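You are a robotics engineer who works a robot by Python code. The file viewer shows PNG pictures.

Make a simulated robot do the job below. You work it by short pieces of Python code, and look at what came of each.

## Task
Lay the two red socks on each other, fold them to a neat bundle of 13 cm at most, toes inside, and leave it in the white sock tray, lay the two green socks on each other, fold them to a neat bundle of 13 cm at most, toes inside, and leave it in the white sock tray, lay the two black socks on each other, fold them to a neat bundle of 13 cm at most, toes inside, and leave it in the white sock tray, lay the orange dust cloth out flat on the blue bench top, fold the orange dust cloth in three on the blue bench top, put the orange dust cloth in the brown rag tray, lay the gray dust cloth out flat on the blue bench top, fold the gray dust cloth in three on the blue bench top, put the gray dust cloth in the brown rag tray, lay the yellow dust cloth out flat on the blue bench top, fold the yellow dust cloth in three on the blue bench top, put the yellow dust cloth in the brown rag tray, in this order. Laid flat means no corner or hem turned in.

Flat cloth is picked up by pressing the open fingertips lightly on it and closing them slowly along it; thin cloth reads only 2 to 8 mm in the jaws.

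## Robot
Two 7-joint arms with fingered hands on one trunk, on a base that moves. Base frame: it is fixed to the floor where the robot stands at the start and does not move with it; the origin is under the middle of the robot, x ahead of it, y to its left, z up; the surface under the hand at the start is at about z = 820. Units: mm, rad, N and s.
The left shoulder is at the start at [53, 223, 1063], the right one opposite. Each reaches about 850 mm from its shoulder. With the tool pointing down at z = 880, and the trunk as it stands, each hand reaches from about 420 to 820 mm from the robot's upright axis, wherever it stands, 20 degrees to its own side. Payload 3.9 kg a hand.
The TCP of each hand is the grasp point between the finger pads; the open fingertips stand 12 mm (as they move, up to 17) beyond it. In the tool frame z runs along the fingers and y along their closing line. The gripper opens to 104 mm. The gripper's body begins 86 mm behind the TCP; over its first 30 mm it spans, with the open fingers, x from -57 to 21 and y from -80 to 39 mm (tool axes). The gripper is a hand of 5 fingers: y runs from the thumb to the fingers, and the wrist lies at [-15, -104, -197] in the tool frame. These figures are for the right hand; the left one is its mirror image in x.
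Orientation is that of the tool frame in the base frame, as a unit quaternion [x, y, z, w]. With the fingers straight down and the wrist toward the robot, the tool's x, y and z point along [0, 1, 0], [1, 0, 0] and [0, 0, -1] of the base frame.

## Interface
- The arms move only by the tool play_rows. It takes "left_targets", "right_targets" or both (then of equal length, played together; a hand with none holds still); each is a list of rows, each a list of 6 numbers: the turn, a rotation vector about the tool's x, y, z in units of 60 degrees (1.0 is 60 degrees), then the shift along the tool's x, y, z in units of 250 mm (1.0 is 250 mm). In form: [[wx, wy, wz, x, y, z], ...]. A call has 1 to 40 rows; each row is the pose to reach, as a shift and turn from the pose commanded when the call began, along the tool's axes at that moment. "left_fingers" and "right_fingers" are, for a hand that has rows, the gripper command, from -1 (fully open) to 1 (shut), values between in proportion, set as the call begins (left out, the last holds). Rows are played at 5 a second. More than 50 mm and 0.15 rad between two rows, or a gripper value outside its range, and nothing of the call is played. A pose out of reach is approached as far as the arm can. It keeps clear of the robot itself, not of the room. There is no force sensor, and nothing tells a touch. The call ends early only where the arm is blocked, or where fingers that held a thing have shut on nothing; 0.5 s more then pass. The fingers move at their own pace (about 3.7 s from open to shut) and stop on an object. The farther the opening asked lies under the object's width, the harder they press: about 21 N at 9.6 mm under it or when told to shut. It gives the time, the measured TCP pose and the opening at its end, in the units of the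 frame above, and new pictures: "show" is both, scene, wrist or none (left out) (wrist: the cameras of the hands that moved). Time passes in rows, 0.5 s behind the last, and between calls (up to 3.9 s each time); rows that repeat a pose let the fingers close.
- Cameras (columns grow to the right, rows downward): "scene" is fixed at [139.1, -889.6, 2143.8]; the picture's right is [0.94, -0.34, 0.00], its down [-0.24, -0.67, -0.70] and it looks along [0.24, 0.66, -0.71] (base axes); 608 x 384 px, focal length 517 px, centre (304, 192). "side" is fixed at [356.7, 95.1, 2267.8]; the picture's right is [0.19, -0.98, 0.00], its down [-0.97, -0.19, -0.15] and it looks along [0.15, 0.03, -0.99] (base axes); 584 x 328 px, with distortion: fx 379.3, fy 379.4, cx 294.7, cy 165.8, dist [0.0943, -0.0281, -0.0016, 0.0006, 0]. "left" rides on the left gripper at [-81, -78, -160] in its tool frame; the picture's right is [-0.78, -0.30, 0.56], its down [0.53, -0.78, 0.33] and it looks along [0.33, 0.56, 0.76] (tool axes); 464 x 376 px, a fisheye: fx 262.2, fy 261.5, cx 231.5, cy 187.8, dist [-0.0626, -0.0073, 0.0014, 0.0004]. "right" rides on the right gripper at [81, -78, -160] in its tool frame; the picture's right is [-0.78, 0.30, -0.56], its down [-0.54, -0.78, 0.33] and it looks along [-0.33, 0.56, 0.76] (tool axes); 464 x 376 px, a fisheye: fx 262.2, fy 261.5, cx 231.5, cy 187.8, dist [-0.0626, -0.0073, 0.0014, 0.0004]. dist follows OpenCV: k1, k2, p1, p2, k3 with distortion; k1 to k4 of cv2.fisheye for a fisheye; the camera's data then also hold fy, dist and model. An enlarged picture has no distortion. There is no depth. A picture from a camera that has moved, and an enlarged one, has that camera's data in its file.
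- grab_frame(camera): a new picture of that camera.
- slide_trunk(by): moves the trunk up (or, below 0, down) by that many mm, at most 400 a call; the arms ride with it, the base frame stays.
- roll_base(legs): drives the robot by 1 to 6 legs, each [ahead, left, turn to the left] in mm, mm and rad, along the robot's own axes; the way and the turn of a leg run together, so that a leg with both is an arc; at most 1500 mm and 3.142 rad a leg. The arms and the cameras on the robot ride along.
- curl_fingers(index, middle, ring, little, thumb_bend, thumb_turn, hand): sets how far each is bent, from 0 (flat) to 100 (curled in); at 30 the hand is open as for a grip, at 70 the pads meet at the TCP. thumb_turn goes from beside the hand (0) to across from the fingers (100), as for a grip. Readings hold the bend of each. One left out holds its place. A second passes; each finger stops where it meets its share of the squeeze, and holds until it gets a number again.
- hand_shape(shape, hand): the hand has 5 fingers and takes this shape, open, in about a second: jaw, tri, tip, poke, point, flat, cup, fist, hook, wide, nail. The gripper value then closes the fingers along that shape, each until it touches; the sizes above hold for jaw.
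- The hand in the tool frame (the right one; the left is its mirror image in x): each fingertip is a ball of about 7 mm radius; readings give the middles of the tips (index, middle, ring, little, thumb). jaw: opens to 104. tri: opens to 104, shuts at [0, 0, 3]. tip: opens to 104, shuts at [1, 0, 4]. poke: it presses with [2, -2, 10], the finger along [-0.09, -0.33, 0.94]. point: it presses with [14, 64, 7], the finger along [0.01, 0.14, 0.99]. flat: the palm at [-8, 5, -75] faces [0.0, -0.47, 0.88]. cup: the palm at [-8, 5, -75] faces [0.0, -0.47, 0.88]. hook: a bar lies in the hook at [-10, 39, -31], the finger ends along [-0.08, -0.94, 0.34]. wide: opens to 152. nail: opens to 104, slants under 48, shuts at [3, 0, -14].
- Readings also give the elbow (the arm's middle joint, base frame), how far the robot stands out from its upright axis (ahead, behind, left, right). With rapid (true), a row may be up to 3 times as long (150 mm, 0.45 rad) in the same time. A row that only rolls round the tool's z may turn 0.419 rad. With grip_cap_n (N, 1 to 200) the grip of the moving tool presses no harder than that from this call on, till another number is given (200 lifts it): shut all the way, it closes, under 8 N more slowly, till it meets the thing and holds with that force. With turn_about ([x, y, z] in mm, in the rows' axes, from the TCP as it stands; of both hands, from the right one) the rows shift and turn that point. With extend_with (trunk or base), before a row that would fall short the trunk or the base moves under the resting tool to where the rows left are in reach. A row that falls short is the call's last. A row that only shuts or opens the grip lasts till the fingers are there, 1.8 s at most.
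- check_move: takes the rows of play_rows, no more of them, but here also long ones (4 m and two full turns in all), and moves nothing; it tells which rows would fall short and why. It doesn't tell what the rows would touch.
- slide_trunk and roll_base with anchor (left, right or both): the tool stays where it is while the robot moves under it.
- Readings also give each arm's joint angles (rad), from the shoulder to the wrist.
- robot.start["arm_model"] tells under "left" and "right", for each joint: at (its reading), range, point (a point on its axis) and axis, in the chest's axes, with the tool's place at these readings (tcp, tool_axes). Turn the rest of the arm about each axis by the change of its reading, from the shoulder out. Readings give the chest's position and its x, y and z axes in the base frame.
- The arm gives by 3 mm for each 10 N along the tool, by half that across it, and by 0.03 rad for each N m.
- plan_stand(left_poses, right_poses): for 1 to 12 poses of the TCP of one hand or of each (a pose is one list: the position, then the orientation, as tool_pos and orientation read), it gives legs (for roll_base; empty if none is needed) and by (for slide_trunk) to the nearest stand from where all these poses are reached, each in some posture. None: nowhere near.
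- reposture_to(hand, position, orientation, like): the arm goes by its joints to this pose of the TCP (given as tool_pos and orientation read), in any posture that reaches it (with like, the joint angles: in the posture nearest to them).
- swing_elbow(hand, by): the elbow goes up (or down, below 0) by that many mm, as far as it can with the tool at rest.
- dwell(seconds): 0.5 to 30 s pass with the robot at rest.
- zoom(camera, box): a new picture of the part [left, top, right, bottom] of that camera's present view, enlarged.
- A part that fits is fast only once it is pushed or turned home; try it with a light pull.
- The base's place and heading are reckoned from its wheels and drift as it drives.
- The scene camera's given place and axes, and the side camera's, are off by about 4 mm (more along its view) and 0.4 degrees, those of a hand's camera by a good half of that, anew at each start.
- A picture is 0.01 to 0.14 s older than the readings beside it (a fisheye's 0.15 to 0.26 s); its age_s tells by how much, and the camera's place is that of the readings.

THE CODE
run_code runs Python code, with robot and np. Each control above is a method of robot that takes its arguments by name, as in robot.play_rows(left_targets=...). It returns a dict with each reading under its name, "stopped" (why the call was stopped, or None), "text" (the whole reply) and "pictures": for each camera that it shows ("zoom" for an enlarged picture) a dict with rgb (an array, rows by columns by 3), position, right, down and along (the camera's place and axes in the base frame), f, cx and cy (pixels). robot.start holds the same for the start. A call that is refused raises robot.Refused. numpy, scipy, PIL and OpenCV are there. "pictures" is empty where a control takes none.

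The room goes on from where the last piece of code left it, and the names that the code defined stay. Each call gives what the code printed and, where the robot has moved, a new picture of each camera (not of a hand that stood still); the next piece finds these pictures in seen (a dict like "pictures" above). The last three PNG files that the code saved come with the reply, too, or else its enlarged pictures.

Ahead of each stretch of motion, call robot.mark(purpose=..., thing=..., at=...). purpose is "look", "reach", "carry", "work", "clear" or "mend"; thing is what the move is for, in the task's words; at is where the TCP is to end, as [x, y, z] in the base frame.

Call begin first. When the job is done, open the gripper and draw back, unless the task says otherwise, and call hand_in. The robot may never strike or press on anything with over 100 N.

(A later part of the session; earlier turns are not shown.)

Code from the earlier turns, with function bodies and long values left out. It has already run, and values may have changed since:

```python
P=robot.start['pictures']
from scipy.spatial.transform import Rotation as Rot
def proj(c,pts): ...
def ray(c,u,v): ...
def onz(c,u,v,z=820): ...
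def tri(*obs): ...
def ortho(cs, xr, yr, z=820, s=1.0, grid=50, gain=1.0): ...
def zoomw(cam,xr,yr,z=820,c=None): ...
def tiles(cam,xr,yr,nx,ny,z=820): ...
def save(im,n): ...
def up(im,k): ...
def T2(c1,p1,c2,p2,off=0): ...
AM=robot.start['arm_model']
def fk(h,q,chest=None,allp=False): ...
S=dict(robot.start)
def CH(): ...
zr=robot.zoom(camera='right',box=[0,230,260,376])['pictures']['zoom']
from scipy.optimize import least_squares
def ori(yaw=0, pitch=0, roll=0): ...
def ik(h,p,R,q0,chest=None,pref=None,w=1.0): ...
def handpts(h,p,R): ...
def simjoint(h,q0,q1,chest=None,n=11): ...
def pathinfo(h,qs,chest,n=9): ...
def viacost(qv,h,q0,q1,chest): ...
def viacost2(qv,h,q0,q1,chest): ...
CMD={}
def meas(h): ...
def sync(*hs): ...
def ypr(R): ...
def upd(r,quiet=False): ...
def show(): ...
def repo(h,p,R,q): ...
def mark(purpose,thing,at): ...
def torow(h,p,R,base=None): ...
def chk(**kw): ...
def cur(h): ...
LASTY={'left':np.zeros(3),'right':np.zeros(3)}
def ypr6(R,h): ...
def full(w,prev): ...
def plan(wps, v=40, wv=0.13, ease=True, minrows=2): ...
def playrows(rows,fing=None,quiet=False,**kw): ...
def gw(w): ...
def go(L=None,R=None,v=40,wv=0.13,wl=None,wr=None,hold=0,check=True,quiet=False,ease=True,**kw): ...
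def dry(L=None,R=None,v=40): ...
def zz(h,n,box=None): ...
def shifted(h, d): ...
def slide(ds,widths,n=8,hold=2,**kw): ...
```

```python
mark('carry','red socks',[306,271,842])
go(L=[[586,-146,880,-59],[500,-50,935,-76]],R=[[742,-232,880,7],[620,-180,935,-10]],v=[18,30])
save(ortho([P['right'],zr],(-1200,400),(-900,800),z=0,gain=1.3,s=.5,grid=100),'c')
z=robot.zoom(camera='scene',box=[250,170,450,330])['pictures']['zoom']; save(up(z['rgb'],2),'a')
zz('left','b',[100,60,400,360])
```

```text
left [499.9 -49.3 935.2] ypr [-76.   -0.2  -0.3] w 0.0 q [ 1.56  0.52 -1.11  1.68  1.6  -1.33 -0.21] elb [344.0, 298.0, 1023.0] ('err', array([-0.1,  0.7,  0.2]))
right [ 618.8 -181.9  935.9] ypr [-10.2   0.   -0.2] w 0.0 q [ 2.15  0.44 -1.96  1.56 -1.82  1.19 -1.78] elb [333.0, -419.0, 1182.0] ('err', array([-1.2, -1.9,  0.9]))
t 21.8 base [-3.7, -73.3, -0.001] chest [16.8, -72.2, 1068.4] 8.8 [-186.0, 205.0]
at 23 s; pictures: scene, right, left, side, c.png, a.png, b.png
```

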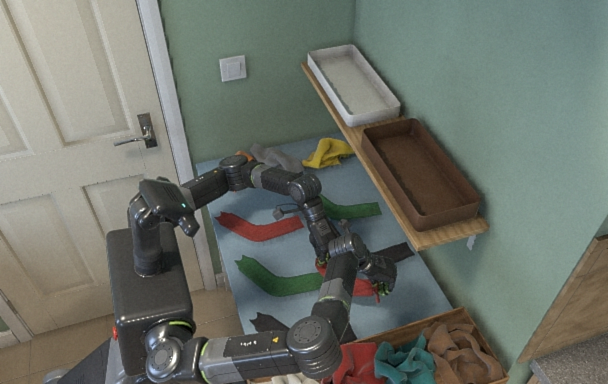

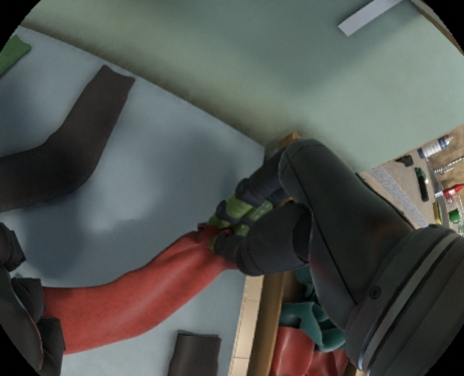

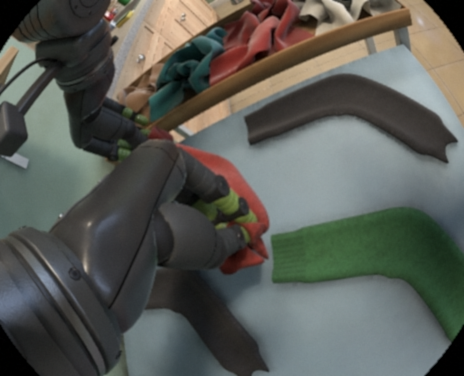

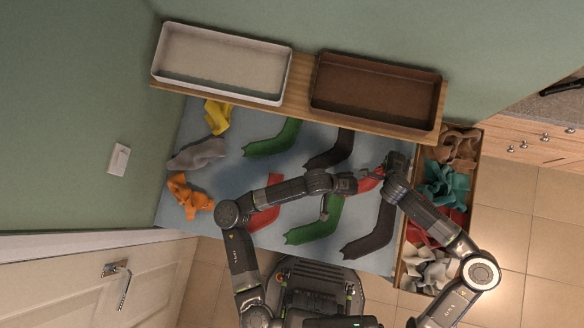

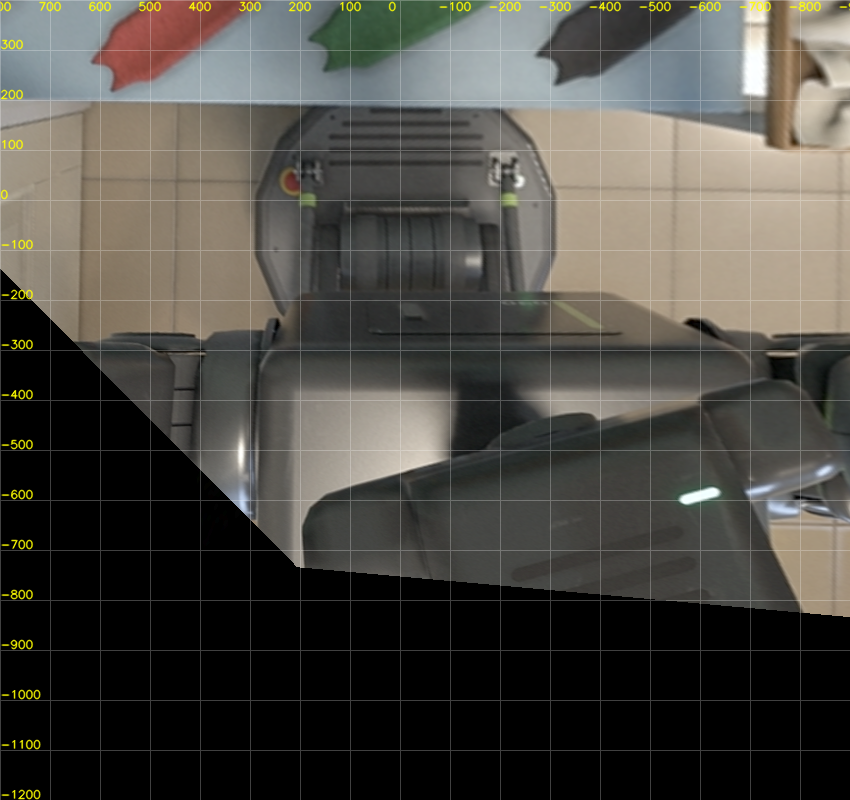

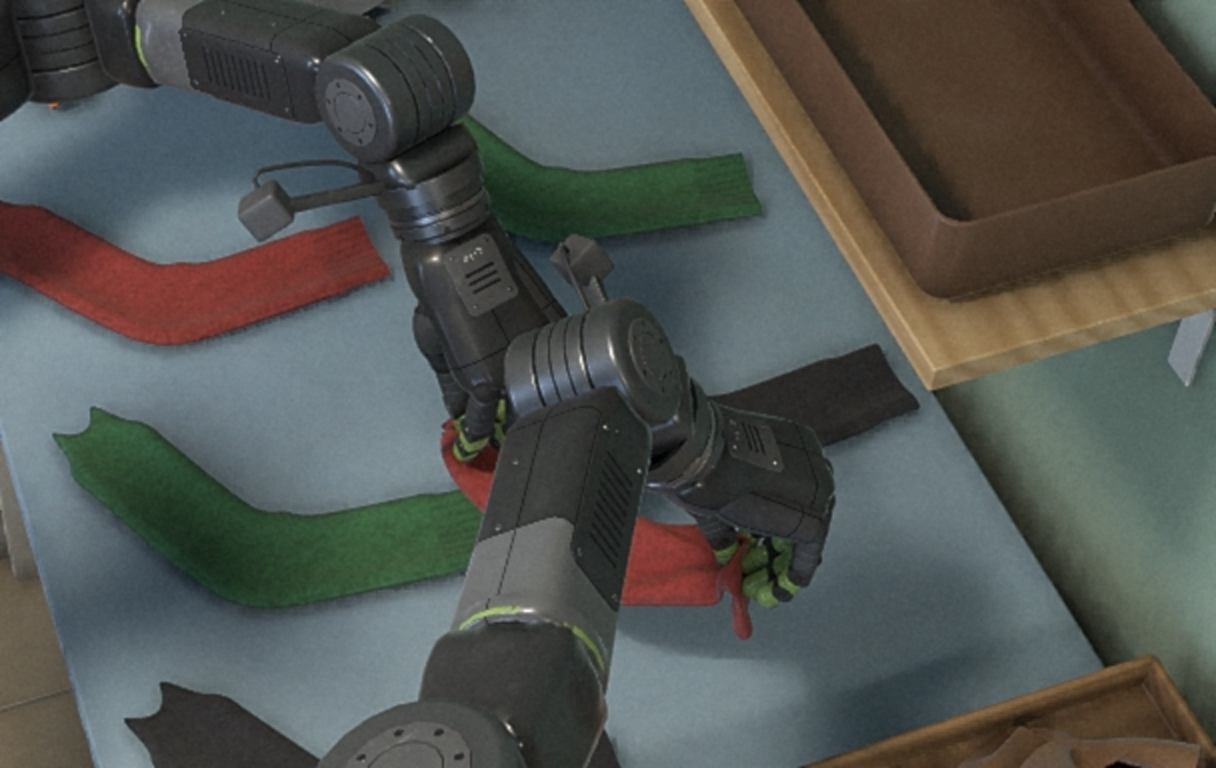

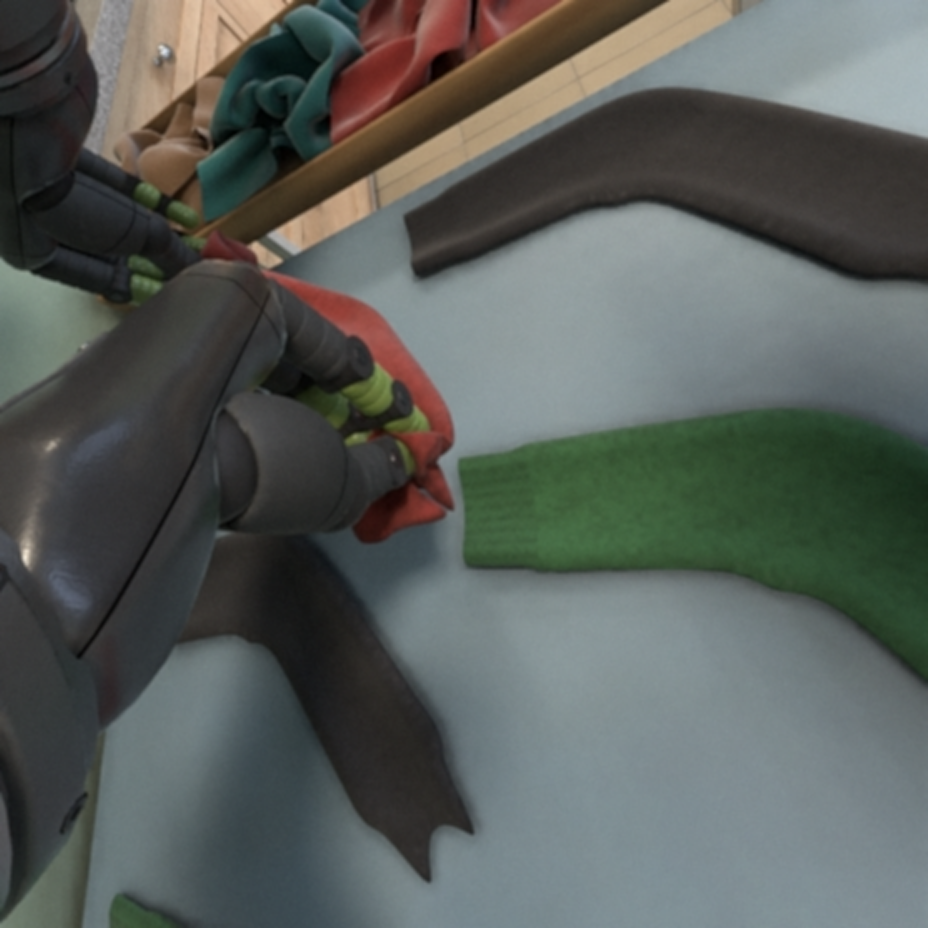

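```python
def jac(h,q,chest):
    p,R,pts,ax=fk(h,q,chest,True)
    return p,R,pts,np.vstack([np.cross(ax,p-pts).T/1000,ax.T])
def track(h,q,rows,chest=None,k=0.0,sub=3):
    q=np.array(q,float); lo,hi=np.array(AM[h]['range']).T; mid=(lo+hi)/2; out=[]
    for w in rows:
        Rt=ori(*w[3:])
        for i in range(6):
            p,R,pts,J=jac(h,q,chest)
            e=np.r_[(w[:3]-p)/1000,Rot.from_matrix(Rt@R.T).as_rotvec()]
            free=np.ones(7,bool)
            for _ in range(3):
                Jf=J*free; Ji=Jf.T@np.linalg.inv(Jf@Jf.T+1e-5*np.eye(6)); dq=Ji@e*(0.5 if i<2 else 1)
                if i==0: dq+=(np.diag(free*1.)-Ji@Jf)@(k*(mid-q)/(hi-lo)**2*25)
                bad=((q+dq<lo)|(q+dq>hi))&free
                if not bad.any(): break
                free&=~bad
            dq*=min(1,0.3/max(1e-9,np.abs(dq).max())); q=np.clip(q+dq,lo,hi)
        p,R,pts,J=jac(h,q,chest); out.append((q.copy(),pts[3],pts[5],np.linalg.norm(w[:3]-p)))
    return out
def lin(a,b,n): return np.linspace(np.array(a,float),np.array(b,float),n+1)[1:]
for k in(0,0.01,0.03):
    print('k',k)
    o=track('left',[-0.23,2.56,1.13,0.61,1.93,-1.87,-0.02],lin([443,327,1373,0,0,0],[430,220,1000,-20,0,0],12),k=k); print(o[-1][0].round(2),'obs [-0.4 1.82 0.93 2.15 1.67 -1.17 0.48]')
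    o=track('right',[2.93,-0.13,-1.6,0.47,-1.21,2.0,-2.46],lin([369,-58,1408,0,0,0],[450,-200,1020,10,0,0],12),k=k); print(o[-1][0].round(2),'obs [2.42 0.81 -1.82 2.14 -1.62 1.28 -1.96]')
    o=track('right',[2.41,0.82,-1.81,2.14,-1.63,1.28,-1.96],lin([450,-200,1020,10,0,0],[762,-235,846,8,0,0],14),k=k); print(o[-1][0].round(2),'obs [1.77 0.28 -1.82 0.71 -1.58 0.84 -2.78]')
    o=track('right',[1.77,0.34,-1.85,0.84,-1.64,0.81,-2.68],lin([748,-237,834,8,0,0],[620,-180,935,-10,0,0],10),k=k); print(o[-1][0].round(2),'obs [2.15 0.44 -1.96 1.56 -1.82 1.19 -1.78]')
    o=track('left',[1.47,0.17,-1.26,1.24,1.25,-1.09,-0.01],lin([591,-151,834,-58,0,0],[500,-50,935,-76,0,0],10),k=k); print(o[-1][0].round(2),'obs [1.56 0.52 -1.11 1.68 1.6 -1.33 -0.21]')
```

```text
k 0
[-0.42  1.8   0.96  2.16  1.66 -1.18  0.46] obs [-0.4 1.82 0.93 2.15 1.67 -1.17 0.48]
[ 2.42  0.79 -1.82  2.14 -1.62  1.27 -1.94] obs [2.42 0.81 -1.82 2.14 -1.62 1.28 -1.96]
[ 1.78  0.27 -1.83  0.69 -1.56  0.84 -2.78] obs [1.77 0.28 -1.82 0.71 -1.58 0.84 -2.78]
[ 2.12  0.44 -1.93  1.54 -1.84  1.21 -1.79] obs [2.15 0.44 -1.96 1.56 -1.82 1.19 -1.78]
[ 1.54  0.52 -1.1   1.69  1.58 -1.33 -0.21] obs [1.56 0.52 -1.11 1.68 1.6 -1.33 -0.21]
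k 0.01
[-0.32  1.82  0.84  2.16  1.68 -1.14  0.46] obs [-0.4 1.82 0.93 2.15 1.67 -1.17 0.48]
[ 2.35  0.8  -1.74  2.14 -1.65  1.33 -1.94] obs [2.42 0.81 -1.82 2.14 -1.62 1.28 -1.96]
[ 1.75  0.27 -1.76  0.69 -1.63  0.86 -2.78] obs [1.77 0.28 -1.82 0.71 -1.58 0.84 -2.78]
[ 2.09  0.45 -1.88  1.54 -1.87  1.24 -1.8 ] obs [2.15 0.44 -1.96 1.56 -1.82 1.19 -1.78]
[ 1.52  0.51 -1.07  1.69  1.57 -1.35 -0.21] obs [1.56 0.52 -1.11 1.68 1.6 -1.33 -0.21]
k 0.03
[-0.16  1.86  0.65  2.16  1.71 -1.08  0.45] obs [-0.4 1.82 0.93 2.15 1.67 -1.17 0.48]
[ 2.25  0.81 -1.62  2.14 -1.68  1.41 -1.95] obs [2.42 0.81 -1.82 2.14 -1.62 1.28 -1.96]
[ 1.72  0.28 -1.65  0.69 -1.72  0.9  -2.79] obs [1.77 0.28 -1.82 0.71 -1.58 0.84 -2.78]
[ 2.04  0.46 -1.8   1.54 -1.92  1.29 -1.82] obs [2.15 0.44 -1.96 1.56 -1.82 1.19 -1.78]
[ 1.5   0.5  -1.04  1.69  1.55 -1.37 -0.21] obs [1.56 0.52 -1.11 1.68 1.6 -1.33 -0.21]
at 23 s; pictures: none, as the robot has not moved
```

```python
def Rz(d): return Rot.from_euler('z',d,degrees=True).as_matrix()
def chest_at(bx,by,hd,dz=0,dx=0):
    x0,y0,h0=S['robot x, y, heading']; cp,cR=CH(); M=Rz(hd-np.degrees(h0))
    return (M@(cp-[x0,y0,0])+[bx,by,dz]+Rz(hd)@[dx,0,0],M@cR)
def ride(h,chest,q=None):
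    p,R=fk(h,S[h+'_joint angles'] if q is None else q,chest); return np.r_[p,least_squares(lambda a:Rot.from_matrix(ori(*a).T@R).as_rotvec(),[np.degrees(np.arctan2(R[1,1],R[0,1])),0,0]).x]
def tryseq(h,chest,wps,q=None,n=8,pr=True):
    q=S[h+'_joint angles'] if q is None else q; a=ride(h,chest,q)
    for w in wps:
        b=full(w,a); o=track(h,q,lin(a,b,n),chest); q=o[-1][0]; a=b
        E=np.array([x[1] for x in o])
        if pr: print(' ',h,np.round(b),'q',q.round(2),'elb',E[-1].round(),'ymax',E[:,1].max().round(),'zmin',E[:,2].min().round(),'wr',o[-1][2].round(),'err',round(max(x[3] for x in o)))
    return q
for st in[(-120,-20,25,0,0),(-120,0,25,150,-40),(-100,-40,35,0,0),(-150,-40,20,0,0)]:
    ch=chest_at(*st); print(st,ride('left',ch).round(),fk('left',S['left_joint angles'],ch,True)[2][3].round(),ride('right',ch).round())
    tryseq('left',ch,[[306,271,842,-53],[285,300,880,0],[285,300,832,37],[340,255,910,37,0,25],[420,200,860,20,0,50]])
    tryseq('right',ch,[[469,197,842,13]])
    q,e,er=ik('right',np.array([505,196,832]),ori(92),[1.5,0.5,-1.2,1.3,1.3,-1.1,0],ch); print('  flip',q.round(2),round(e))
    tryseq('right',ch,[[430,200,910,92,0,-25],[350,230,870,80,0,-50]],q)
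```

```text
(-120, -20, 25, 0, 0) [327. 213. 937. -51.  -0.  -0.] [  41.  463. 1023.] [490. 144. 937.  15.   0.   0.]
  left [306. 271. 842. -53.  -0.  -0.] q [ 1.36  0.68 -1.13  1.7   1.58 -1.22 -0.45] elb [-13. 487. 976.] ymax 487.0 zmin 976.0 wr [ 256.  364. 1039.] err 0
  left [285. 300. 880.   0.  -0.  -0.] q [ 1.41  0.79 -1.15  2.06  1.03 -1.37  0.76] elb [-42. 505. 997.] ymax 506.0 zmin 979.0 wr [ 181.  316. 1077.] err 0
  left [285. 300. 832.  37.  -0.  -0.] q [ 1.34  0.62 -1.24  2.07  0.69 -1.75  1.44] elb [  0. 476. 966.] ymax 503.0 zmin 966.0 wr [ 192.  250. 1029.] err 0
  left [340. 255. 910.  37.   0.  25.] q [ 1.77  0.18 -1.52  1.61  0.93 -2.    1.32] elb [ 118.  379. 1078.] ymax 466.0 zmin 974.0 wr [ 299.  136. 1095.] err 0
  left [420. 200. 860.  20.   0.  50.] q [ 1.74 -0.26 -1.82  1.07  0.78 -1.82  0.9 ] elb [ 166.  246. 1062.] ymax 364.0 zmin 1062.0 wr [370.  31. 998.] err 0
  right [469. 197. 842.  13.   0.   0.] q [ 1.98  0.27 -2.02  1.47 -1.97  1.14 -1.56] elb [ 341. -127. 1135.] ymax -127.0 zmin 1135.0 wr [ 370.  159. 1039.] err 0
  flip [ 1.46  0.33 -1.11  0.98  1.53 -1.2  -0.65] 0
  right [430. 200. 910.  92.   0. -25.] q [ 1.54  0.49 -1.23  1.71  1.07 -1.18 -0.13] elb [ 353. -199. 1015.] ymax -163.0 zmin 990.0 wr [ 364.   93. 1095.] err 0
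  right [350. 230. 870.  80.   0. -50.] q [ 1.49  0.23 -1.52  1.94  0.32 -1.58  0.37] elb [ 337. -114.  987.] ymax -114.0 zmin 987.0 wr [ 193.  152. 1008.] err 0
(-120, 0, 25, 150, -40) [ 290.  216. 1087.  -51.   -0.   -0.] [   5.  466. 1173.] [ 454.  147. 1087.   15.    0.    0.]
  left [306. 271. 842. -53.  -0.  -0.] q [ 1.16  0.53 -1.23  1.4   1.5  -1.   -0.7 ] elb [ -33.  452. 1064.] ymax 470.0 zmin 1064.0 wr [ 256.  364. 1039.] err 0
  left [285. 300. 880.   0.  -0.  -0.] q [ 1.08  0.67 -1.17  1.84  0.71 -1.14  0.68] elb [ -77.  473. 1059.] ymax 475.0 zmin 1059.0 wr [ 181.  316. 1077.] err 0
  left [285. 300. 832.  37.  -0.  -0.] q [ 0.95  0.48 -1.16  1.76  0.29 -1.5   1.3 ] elb [ -55.  424. 1010.] ymax 469.0 zmin 1010.0 wr [ 192.  250. 1029.] err 0
  left [340. 255. 910.  37.   0.  25.] q [ 1.25  0.06 -1.3   1.37  0.3  -1.9   1.09] elb [  71.  334. 1069.] ymax 416.0 zmin 1014.0 wr [ 299.  136. 1095.] err 0
  left [420. 200. 860.  20.   0.  50.] q [ 1.25 -0.39 -1.51  0.61  0.11 -1.6   0.75] elb [ 102.  192. 1079.] ymax 319.0 zmin 1073.0 wr [ 354.   41. 1003.] err 19
  right [469. 197. 842.  13.   0.   0.] q [ 1.68  0.19 -2.12  1.18 -2.16  0.92 -1.53] elb [ 305.  -97. 1188.] ymax -97.0 zmin 1188.0 wr [ 370.  159. 1039.] err 0
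  flip [ 1.37  0.03 -0.98  0.22  1.56 -1.06 -1.25] 0
  right [430. 200. 910.  92.   0. -25.] q [ 1.23  0.47 -1.2   1.52  0.88 -0.94 -0.3 ] elb [ 290. -200. 1075.] ymax -110.0 zmin 1074.0 wr [ 364.   93. 1095.] err 0
  right [350. 230. 870.  80.   0. -50.] q [ 1.01  0.25 -1.38  1.69 -0.1  -1.27  0.21] elb [ 241. -148. 1003.] ymax -148.0 zmin 1003.0 wr [ 193.  152. 1008.] err 0
(-100, -40, 35, 0, 0) [299. 267. 937. -41.  -0.  -0.] [ -25.  463. 1023.] [472. 227. 937.  25.   0.   0.]
  left [306. 271. 842. -53.  -0.  -0.] q [ 1.39  0.49 -1.16  1.57  1.61 -1.26 -0.57] elb [-26. 453. 975.] ymax 463.0 zmin 975.0 wr [ 256.  364. 1039.] err 0
  left [285. 300. 880.   0.  -0.  -0.] q [ 1.45  0.63 -1.19  1.95  1.06 -1.33  0.64] elb [-63. 476. 997.] ymax 476.0 zmin 977.0 wr [ 181.  316. 1077.] err 0
  left [285. 300. 832.  37.  -0.  -0.] q [ 1.38  0.49 -1.29  1.98  0.69 -1.67  1.35] elb [-26. 450. 968.] ymax 474.0 zmin 968.0 wr [ 192.  250. 1029.] err 0
  left [340. 255. 910.  37.   0.  25.] q [ 1.68  0.03 -1.41  1.54  0.77 -2.01  1.16] elb [  95.  356. 1050.] ymax 442.0 zmin 977.0 wr [ 299.  136. 1095.] err 0
  left [420. 200. 860.  20.   0.  50.] q [ 1.67 -0.39 -1.74  1.    0.64 -1.79  0.79] elb [ 144.  228. 1043.] ymax 343.0 zmin 1043.0 wr [370.  31. 998.] err 0
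  right [469. 197. 842.  13.   0.   0.] q [ 2.03  0.45 -2.07  1.66 -2.01  1.22 -1.41] elb [ 389. -125. 1144.] ymax -125.0 zmin 1144.0 wr [ 370.  159. 1039.] err 0
  flip [ 1.41  0.62 -1.13  1.28  1.51 -1.15 -0.45] 0
  right [430. 200. 910.  92.   0. -25.] q [ 1.53  0.69 -1.22  1.88  1.02 -1.23  0.04] elb [ 402. -197. 1018.] ymax -187.0 zmin 988.0 wr [ 364.   93. 1095.] err 0
  right [350. 230. 870.  80.   0. -50.] q [ 1.49  0.34 -1.53  2.04  0.33 -1.72  0.47] elb [380. -86. 991.] ymax -86.0 zmin 991.0 wr [ 193.  152. 1008.] err 0
(-150, -40, 20, 0, 0) [315. 153. 937. -56.  -0.  -0.] [  52.  427. 1023.] [472.  70. 937.  10.   0.   0.]
  left [306. 271. 842. -53.  -0.  -0.] q [ 1.35  0.76 -1.1   1.63  1.62 -1.22 -0.52] elb [-22. 470. 980.] ymax 470.0 zmin 980.0 wr [ 256.  364. 1039.] err 0
  left [285. 300. 880.   0.  -0.  -0.] q [ 1.4   0.89 -1.12  2.    1.06 -1.33  0.7 ] elb [ -55.  490. 1002.] ymax 490.0 zmin 983.0 wr [ 181.  316. 1077.] err 0
  left [285. 300. 832.  37.  -0.  -0.] q [ 1.33  0.73 -1.21  2.02  0.7  -1.69  1.4 ] elb [-15. 464. 973.] ymax 488.0 zmin 973.0 wr [ 192.  250. 1029.] err 0
  left [340. 255. 910.  37.   0.  25.] q [ 1.72  0.28 -1.46  1.58  0.85 -2.    1.24] elb [ 105.  368. 1064.] ymax 454.0 zmin 979.0 wr [ 299.  136. 1095.] err 0
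  left [420. 200. 860.  20.   0.  50.] q [ 1.7  -0.14 -1.76  1.04  0.69 -1.81  0.83] elb [ 154.  237. 1050.] ymax 353.0 zmin 1050.0 wr [370.  31. 998.] err 0
  right [469. 197. 842.  13.   0.   0.] q [ 1.91  0.07 -1.98  1.16 -1.89  1.08 -1.76] elb [ 288. -123. 1116.] ymax -123.0 zmin 1116.0 wr [ 370.  159. 1039.] err 0
  flip [ 1.61 -0.09 -1.01  0.24  1.54 -1.23 -1.06] 0
  right [430. 200. 910.  92.   0. -25.] q [ 1.54  0.29 -1.2   1.44  1.09 -1.14 -0.3 ] elb [ 305. -192. 1012.] ymax -118.0 zmin 1003.0 wr [ 364.   93. 1095.] err 0
  right [350. 230. 870.  80.   0. -50.] q [ 1.47  0.11 -1.48  1.73  0.32 -1.43  0.26] elb [ 286. -135.  982.] ymax -135.0 zmin 982.0 wr [ 193.  152. 1008.] err 0
at 23 s; pictures: none, as the robot has not moved
```

```python
def base_to(x,y,hd,**kw):
    x0,y0,h0=S['robot x, y, heading']; th=np.radians(hd)-h0
    d=(Rz(-np.degrees(h0))@[x-x0,y-y0,0])[:2]
    if abs(th)>1e-3:
        V=np.array([[np.sin(th),-(1-np.cos(th))],[1-np.cos(th),np.sin(th)]])/th; d=np.linalg.solve(V,d)
    r=robot.roll_base(legs=[[float(d[0]),float(d[1]),float(th)]],**kw); upd(r,True); sync()
    for h in LASTY: LASTY[h]=LASTY[h]+[0 if kw.get('anchor') in(h,'both') else np.degrees(th),0,0]
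    show(); return r
base_to(-100,-40,35)
z=robot.zoom(camera='scene',box=[180,150,380,290])['pictures']['zoom']; save(up(z['rgb'],2),'a')
zl=zz('left','b',[130,60,464,376]); zr_=zz('right','c',[0,100,300,376])
```

```text
left [297.8 269.8 934.8] ypr [-40.7   0.1  -0. ] w 0.0 q [ 1.55  0.52 -1.11  1.69  1.59 -1.32 -0.21] elb [-32.0, 463.0, 1022.0] ('err', array([0., 0., 0.]))
right [471.  231.1 935.4] ypr [25.3  0.1 -0.1] w 0.0 q [ 2.15  0.44 -1.96  1.56 -1.82  1.19 -1.78] elb [375.0, -127.0, 1181.0] ('err', array([0., 0., 0.]))
t 25.1 base [-100.4, -36.0, 0.619] chest [-83.5, -28.3, 1068.4] 8.8 [-186.0, 205.0]
at 26 s; pictures: scene, right, left, side, a.png, b.png, c.png
```

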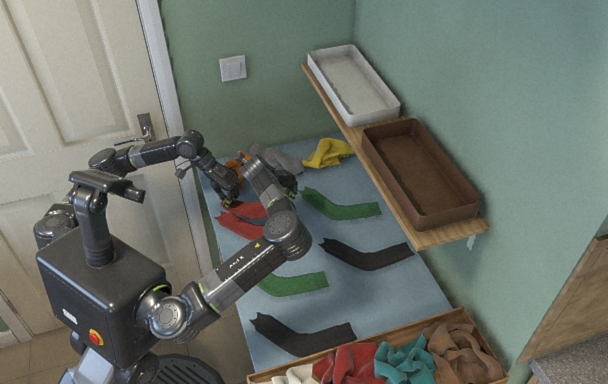

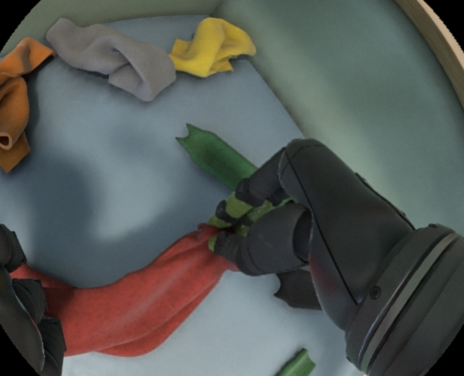

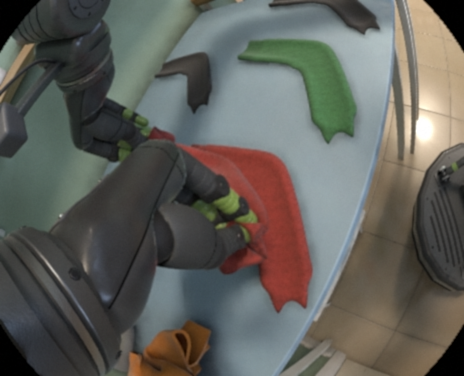

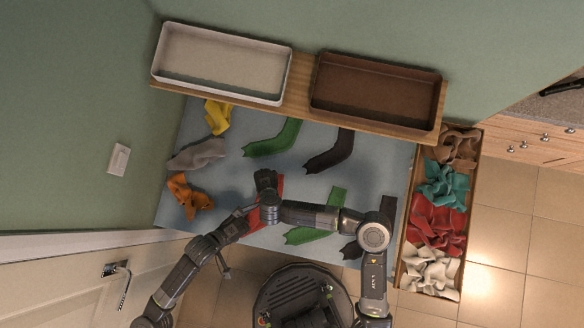

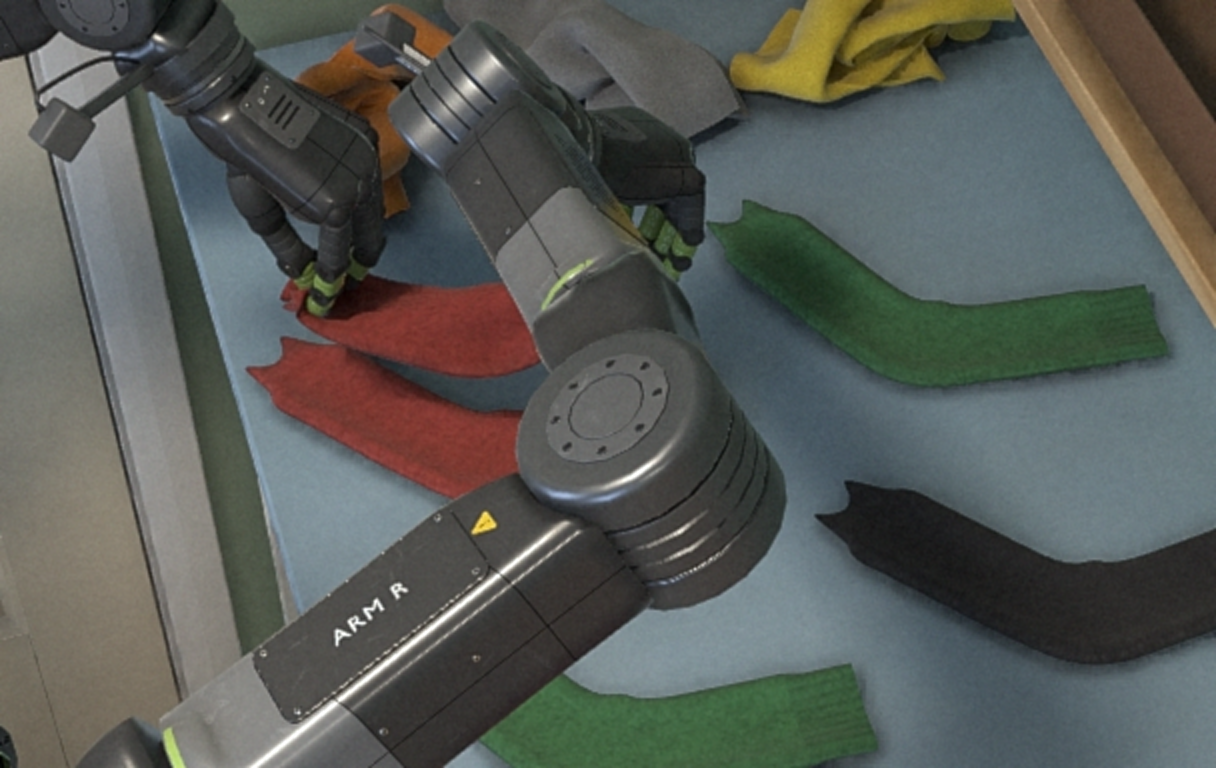

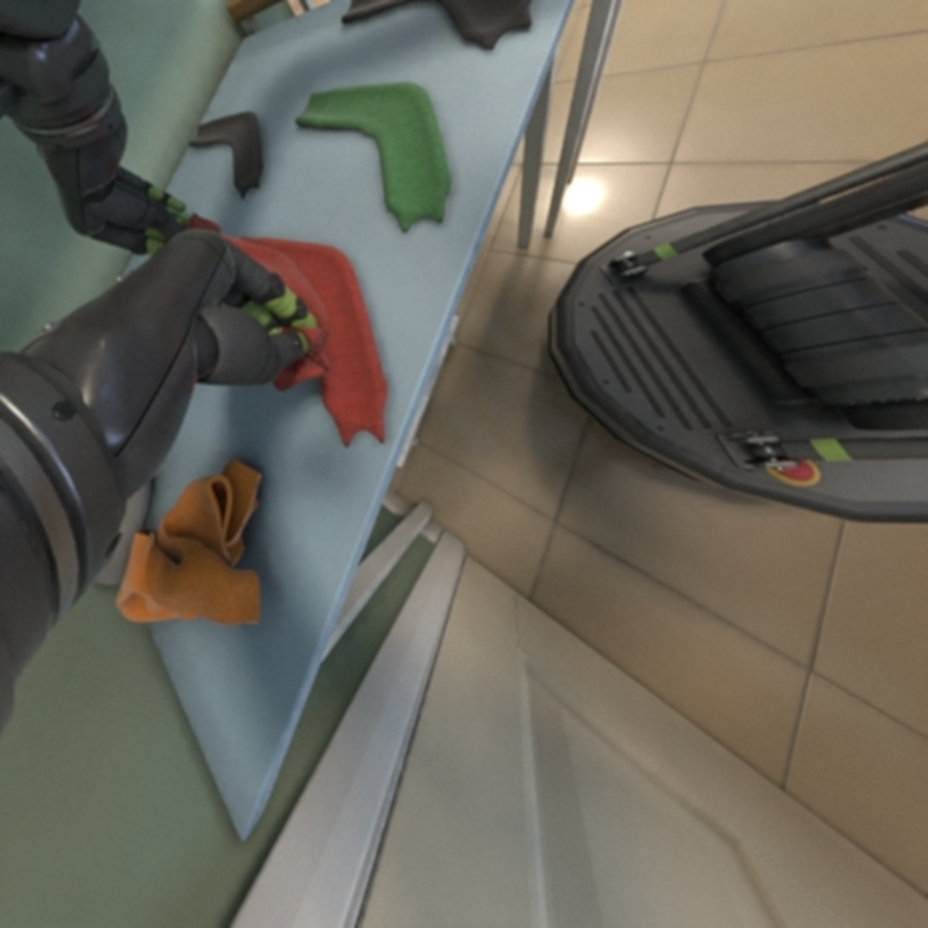

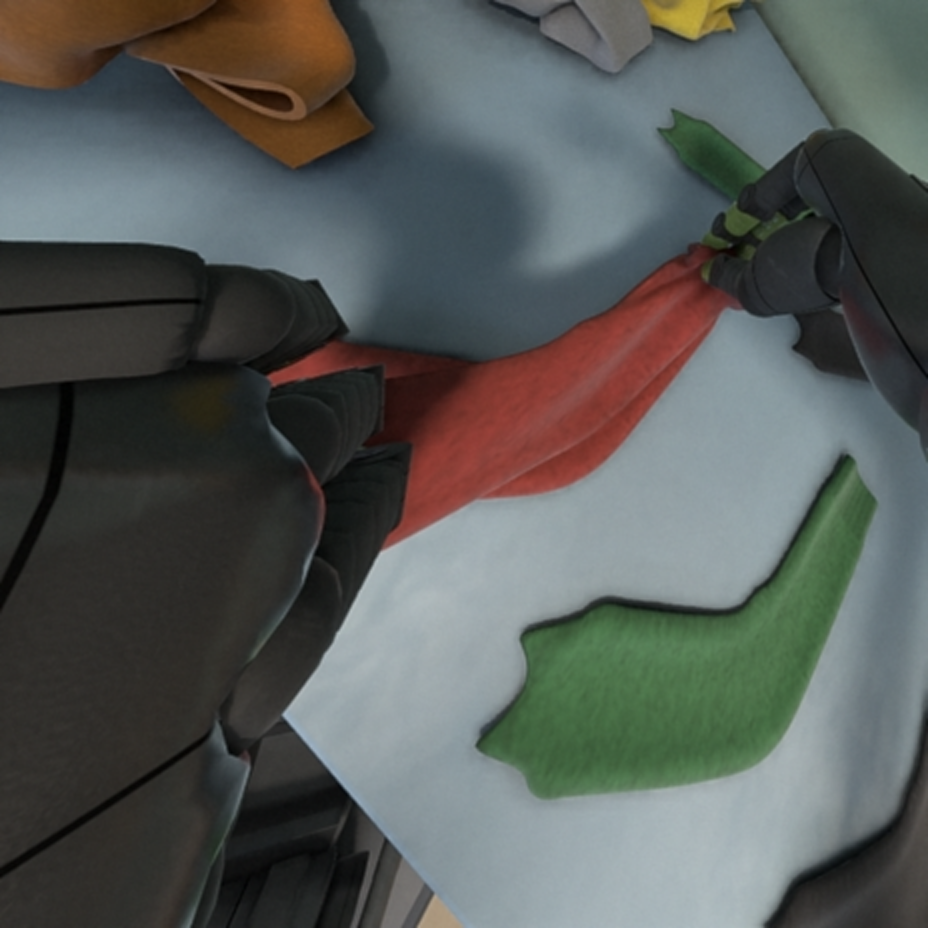

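```python
print('red A toe',onz(zl,347/2,446/2,825),onz(zl,382/2,442/2,825),'was (282,335),(255,317)')
print('green A toe',onz(zl,406/2,231/2,825),onz(zl,442/2,222/2,825),onz(zr_,477/2,745/2,825),'was (303,129),(273,115)')
print('green B toe',onz(zr_,657/2,130/2,825),onz(zr_,673/2,110/2,825),'side says (603,355),(573,343)')
print('hanging heel',tri((z,470/2,376/2),(zl,322/2,300/2)))
save(ortho([seen['left']],(230,600),(50,400),z=825,s=2,gain=1.3),'a')
save(ortho([seen['right']],(230,700),(0,400),z=825,s=2,gain=1.3),'b')
```

```text
red A toe [278.3314105  335.45945961 825.        ] [253.2379818 317.160513  825.       ] was (282,335),(255,317)
green A toe [299.26708237 131.67393148 825.        ] [270.34616736 118.53638621 825.        ] [274.68643221 121.63850005 825.        ] was (303,129),(273,115)
green B toe [564.31949249 343.01827418 825.        ] [595.62677827 354.46849094 825.        ] side says (603,355),(573,343)
hanging heel (array([361.9, 230.9, 849.6]), [17.6, 17.6])
at 26 s; pictures: a.png, b.png
```

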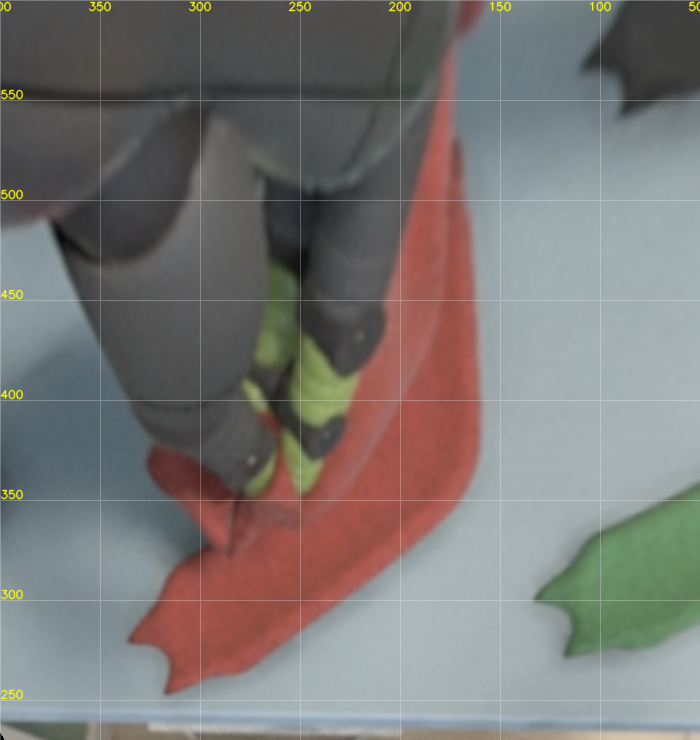

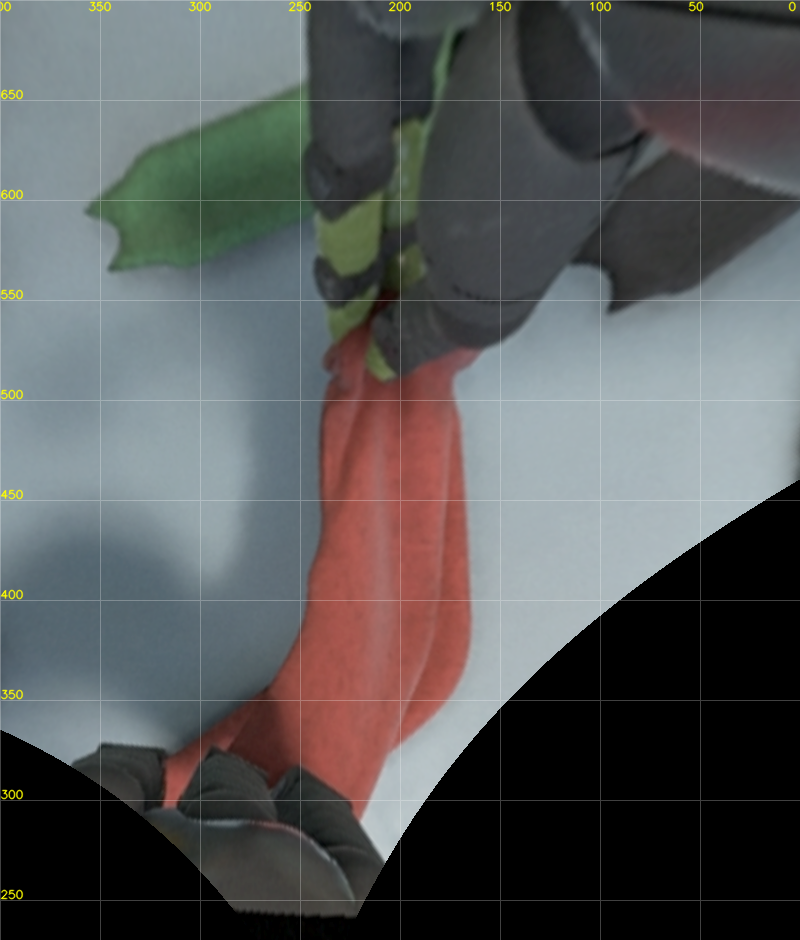

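```python
def guard(rows):
    msg=[]
    for h,a in rows.items():
        o=track(h,S[h+'_joint angles'],a); E=np.array([x[1] for x in o]); Wr=np.array([x[2] for x in o])
        A=np.vstack([E,Wr,(E+Wr)/2])
        for p in A:
            if p[1]>545: msg.append((h,'wall',p.round()))
            elif p[1]>505 and -70<p[0]<200 and 940<p[2]<1100: msg.append((h,'handle',p.round()))
            elif p[0]>170 and p[2]<895: msg.append((h,'bench',p.round()))
            elif p[0]>140 and -590<p[1]<-230 and p[2]<975: msg.append((h,'box',p.round()))
            elif p[0]>600 and 1095<p[2]<1290 and p[1]>-330: msg.append((h,'shelf',p.round()))
        if max(x[3] for x in o)>5: msg.append((h,'ik err',round(max(x[3] for x in o))))
    return msg
def go(L=None,R=None,v=40,wv=0.13,wl=None,wr=None,hold=0,check=True,quiet=False,ease=True,force=False,**kw):
    wps={h:x for h,x in(('left',L),('right',R)) if x is not None}
    rows=plan(wps,v,wv,ease)
    if hold: rows={h:np.vstack([a]+[a[-1:]]*hold) for h,a in rows.items()}
    fing={h:gw(w) for h,w in(('left',wl),('right',wr)) if w is not None}
    if check:
        m=guard(rows)
        if m:
            print('GUARD',m[:3],m[-1],len(m))
            if not force: raise RuntimeError('guard')
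        k=max(1,int(np.ceil(len(next(iter(rows.values())))/39)))
        c=robot.check_move(**{h+'_targets':[torow(h,w[:3],ori(*w[3:])) for w in list(a[::-1][::k][::-1])] for h,a in rows.items()})
        if 'fall short' in c['text']:
            print(c['text']); raise RuntimeError('out of reach')
    return playrows(rows,fing,quiet,**kw)
n=np.array([-0.41,-0.91]); Lt=np.array([303,271.]); Rt=np.array([466,199.])
go(L=[[*(Lt+22*n),892,-53],[*(Lt+10*n),866],[*Lt,842]],R=[[*(Rt+22*n),892,13],[*(Rt+10*n),866],[*Rt,842]],v=[20,12,10])
save(ortho([seen['left'],robot.grab_frame(camera='left')['pictures']['left']],(230,600),(50,400),z=828,s=2,gain=1.3),'a')
save(ortho([robot.grab_frame(camera='right')['pictures']['right']],(230,600),(50,400),z=828,s=2,gain=1.3),'b')
```

```text
left [303.1 271.3 842.3] ypr [-53.   0.   0.] w 0.0 q [ 1.38  0.49 -1.14  1.58  1.6  -1.27 -0.56] elb [-31.0, 451.0, 972.0] ('err', array([0.1, 0.3, 0.3]))
right [465.6 199.1 842.3] ypr [13.   0.   0.2] w 0.0 q [ 2.02  0.46 -2.06  1.67 -2.01  1.23 -1.41] elb [387.0, -125.0, 1144.0] ('err', array([-0.4,  0.1,  0.3]))
t 28.2 base [-100.3, -36.0, 0.619] chest [-83.9, -28.2, 1068.4] 8.8 [-186.0, 205.0]
at 29 s; pictures: scene, right, left, side, a.png, b.png
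```

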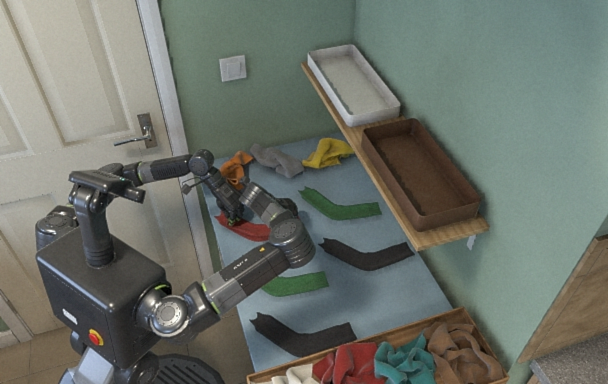

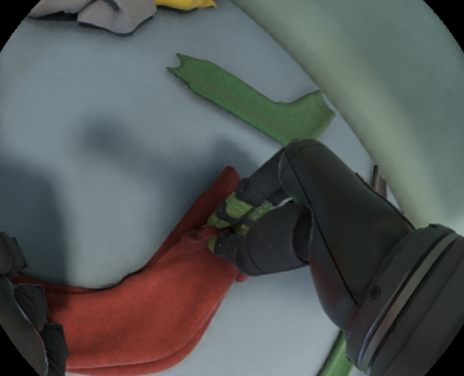

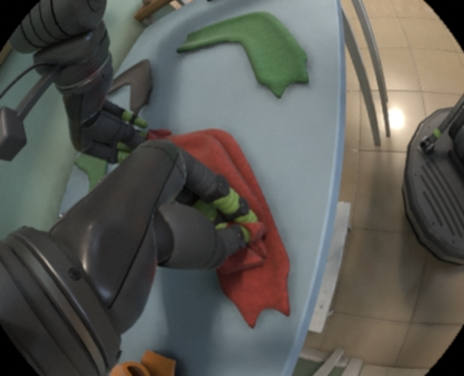

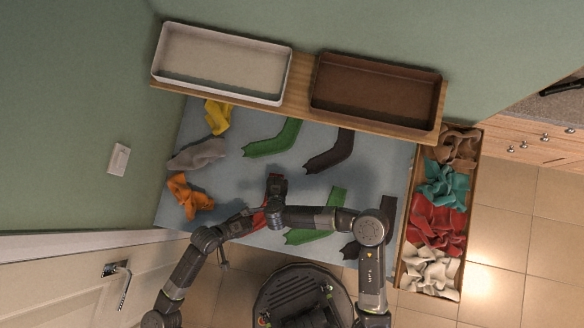

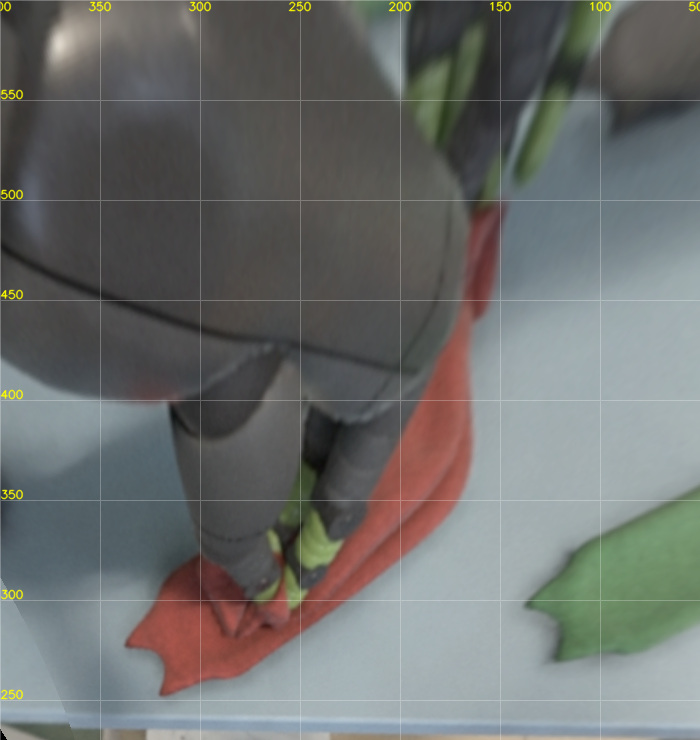

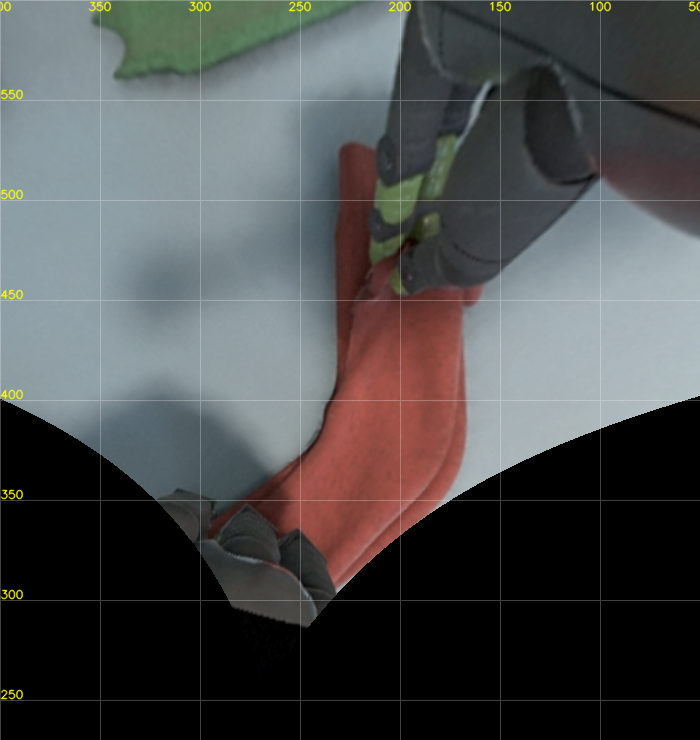

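```python
show()
slide({'left':[0,-16,1],'right':[0,16,1]},{'left':46,'right':46},n=8,hold=1)
zz('left','a');zz('right','b')
```

```text
left [303.1 271.3 842.3] ypr [-53.   0.   0.] w 0.0 q [ 1.38  0.49 -1.14  1.58  1.6  -1.27 -0.56] elb [-31.0, 451.0, 972.0] ('err', array([0.1, 0.3, 0.3]))
right [465.6 199.1 842.3] ypr [13.   0.   0.2] w 0.0 q [ 2.02  0.46 -2.06  1.67 -2.01  1.23 -1.41] elb [387.0, -125.0, 1144.0] ('err', array([-0.4,  0.1,  0.3]))
t 28.2 base [-100.3, -36.0, 0.619] chest [-83.9, -28.2, 1068.4] 8.8 [-186.0, 205.0]
left [292.8 284.1 840.8] ypr [-53.   0.   0.] w 44.9 q [ 1.37  0.53 -1.13  1.6   1.61 -1.28 -0.59] elb [-44.0, 457.0, 970.0] ('err', array([-0.6,  0.3, -0.2]))
right [481.4 202.7 841. ] ypr [13.  -0.1  0.1] w 45.9 q [ 2.01  0.45 -2.06  1.61 -2.    1.21 -1.46] elb [387.0, -123.0, 1140.0] ('err', array([-0.2,  0.1, -0. ]))
t 30.6 base [-100.3, -36.0, 0.619] chest [-83.8, -28.0, 1068.4] 8.8 [-186.0, 205.0]
at 31 s; pictures: scene, right, left, side, a.png, b.png
```

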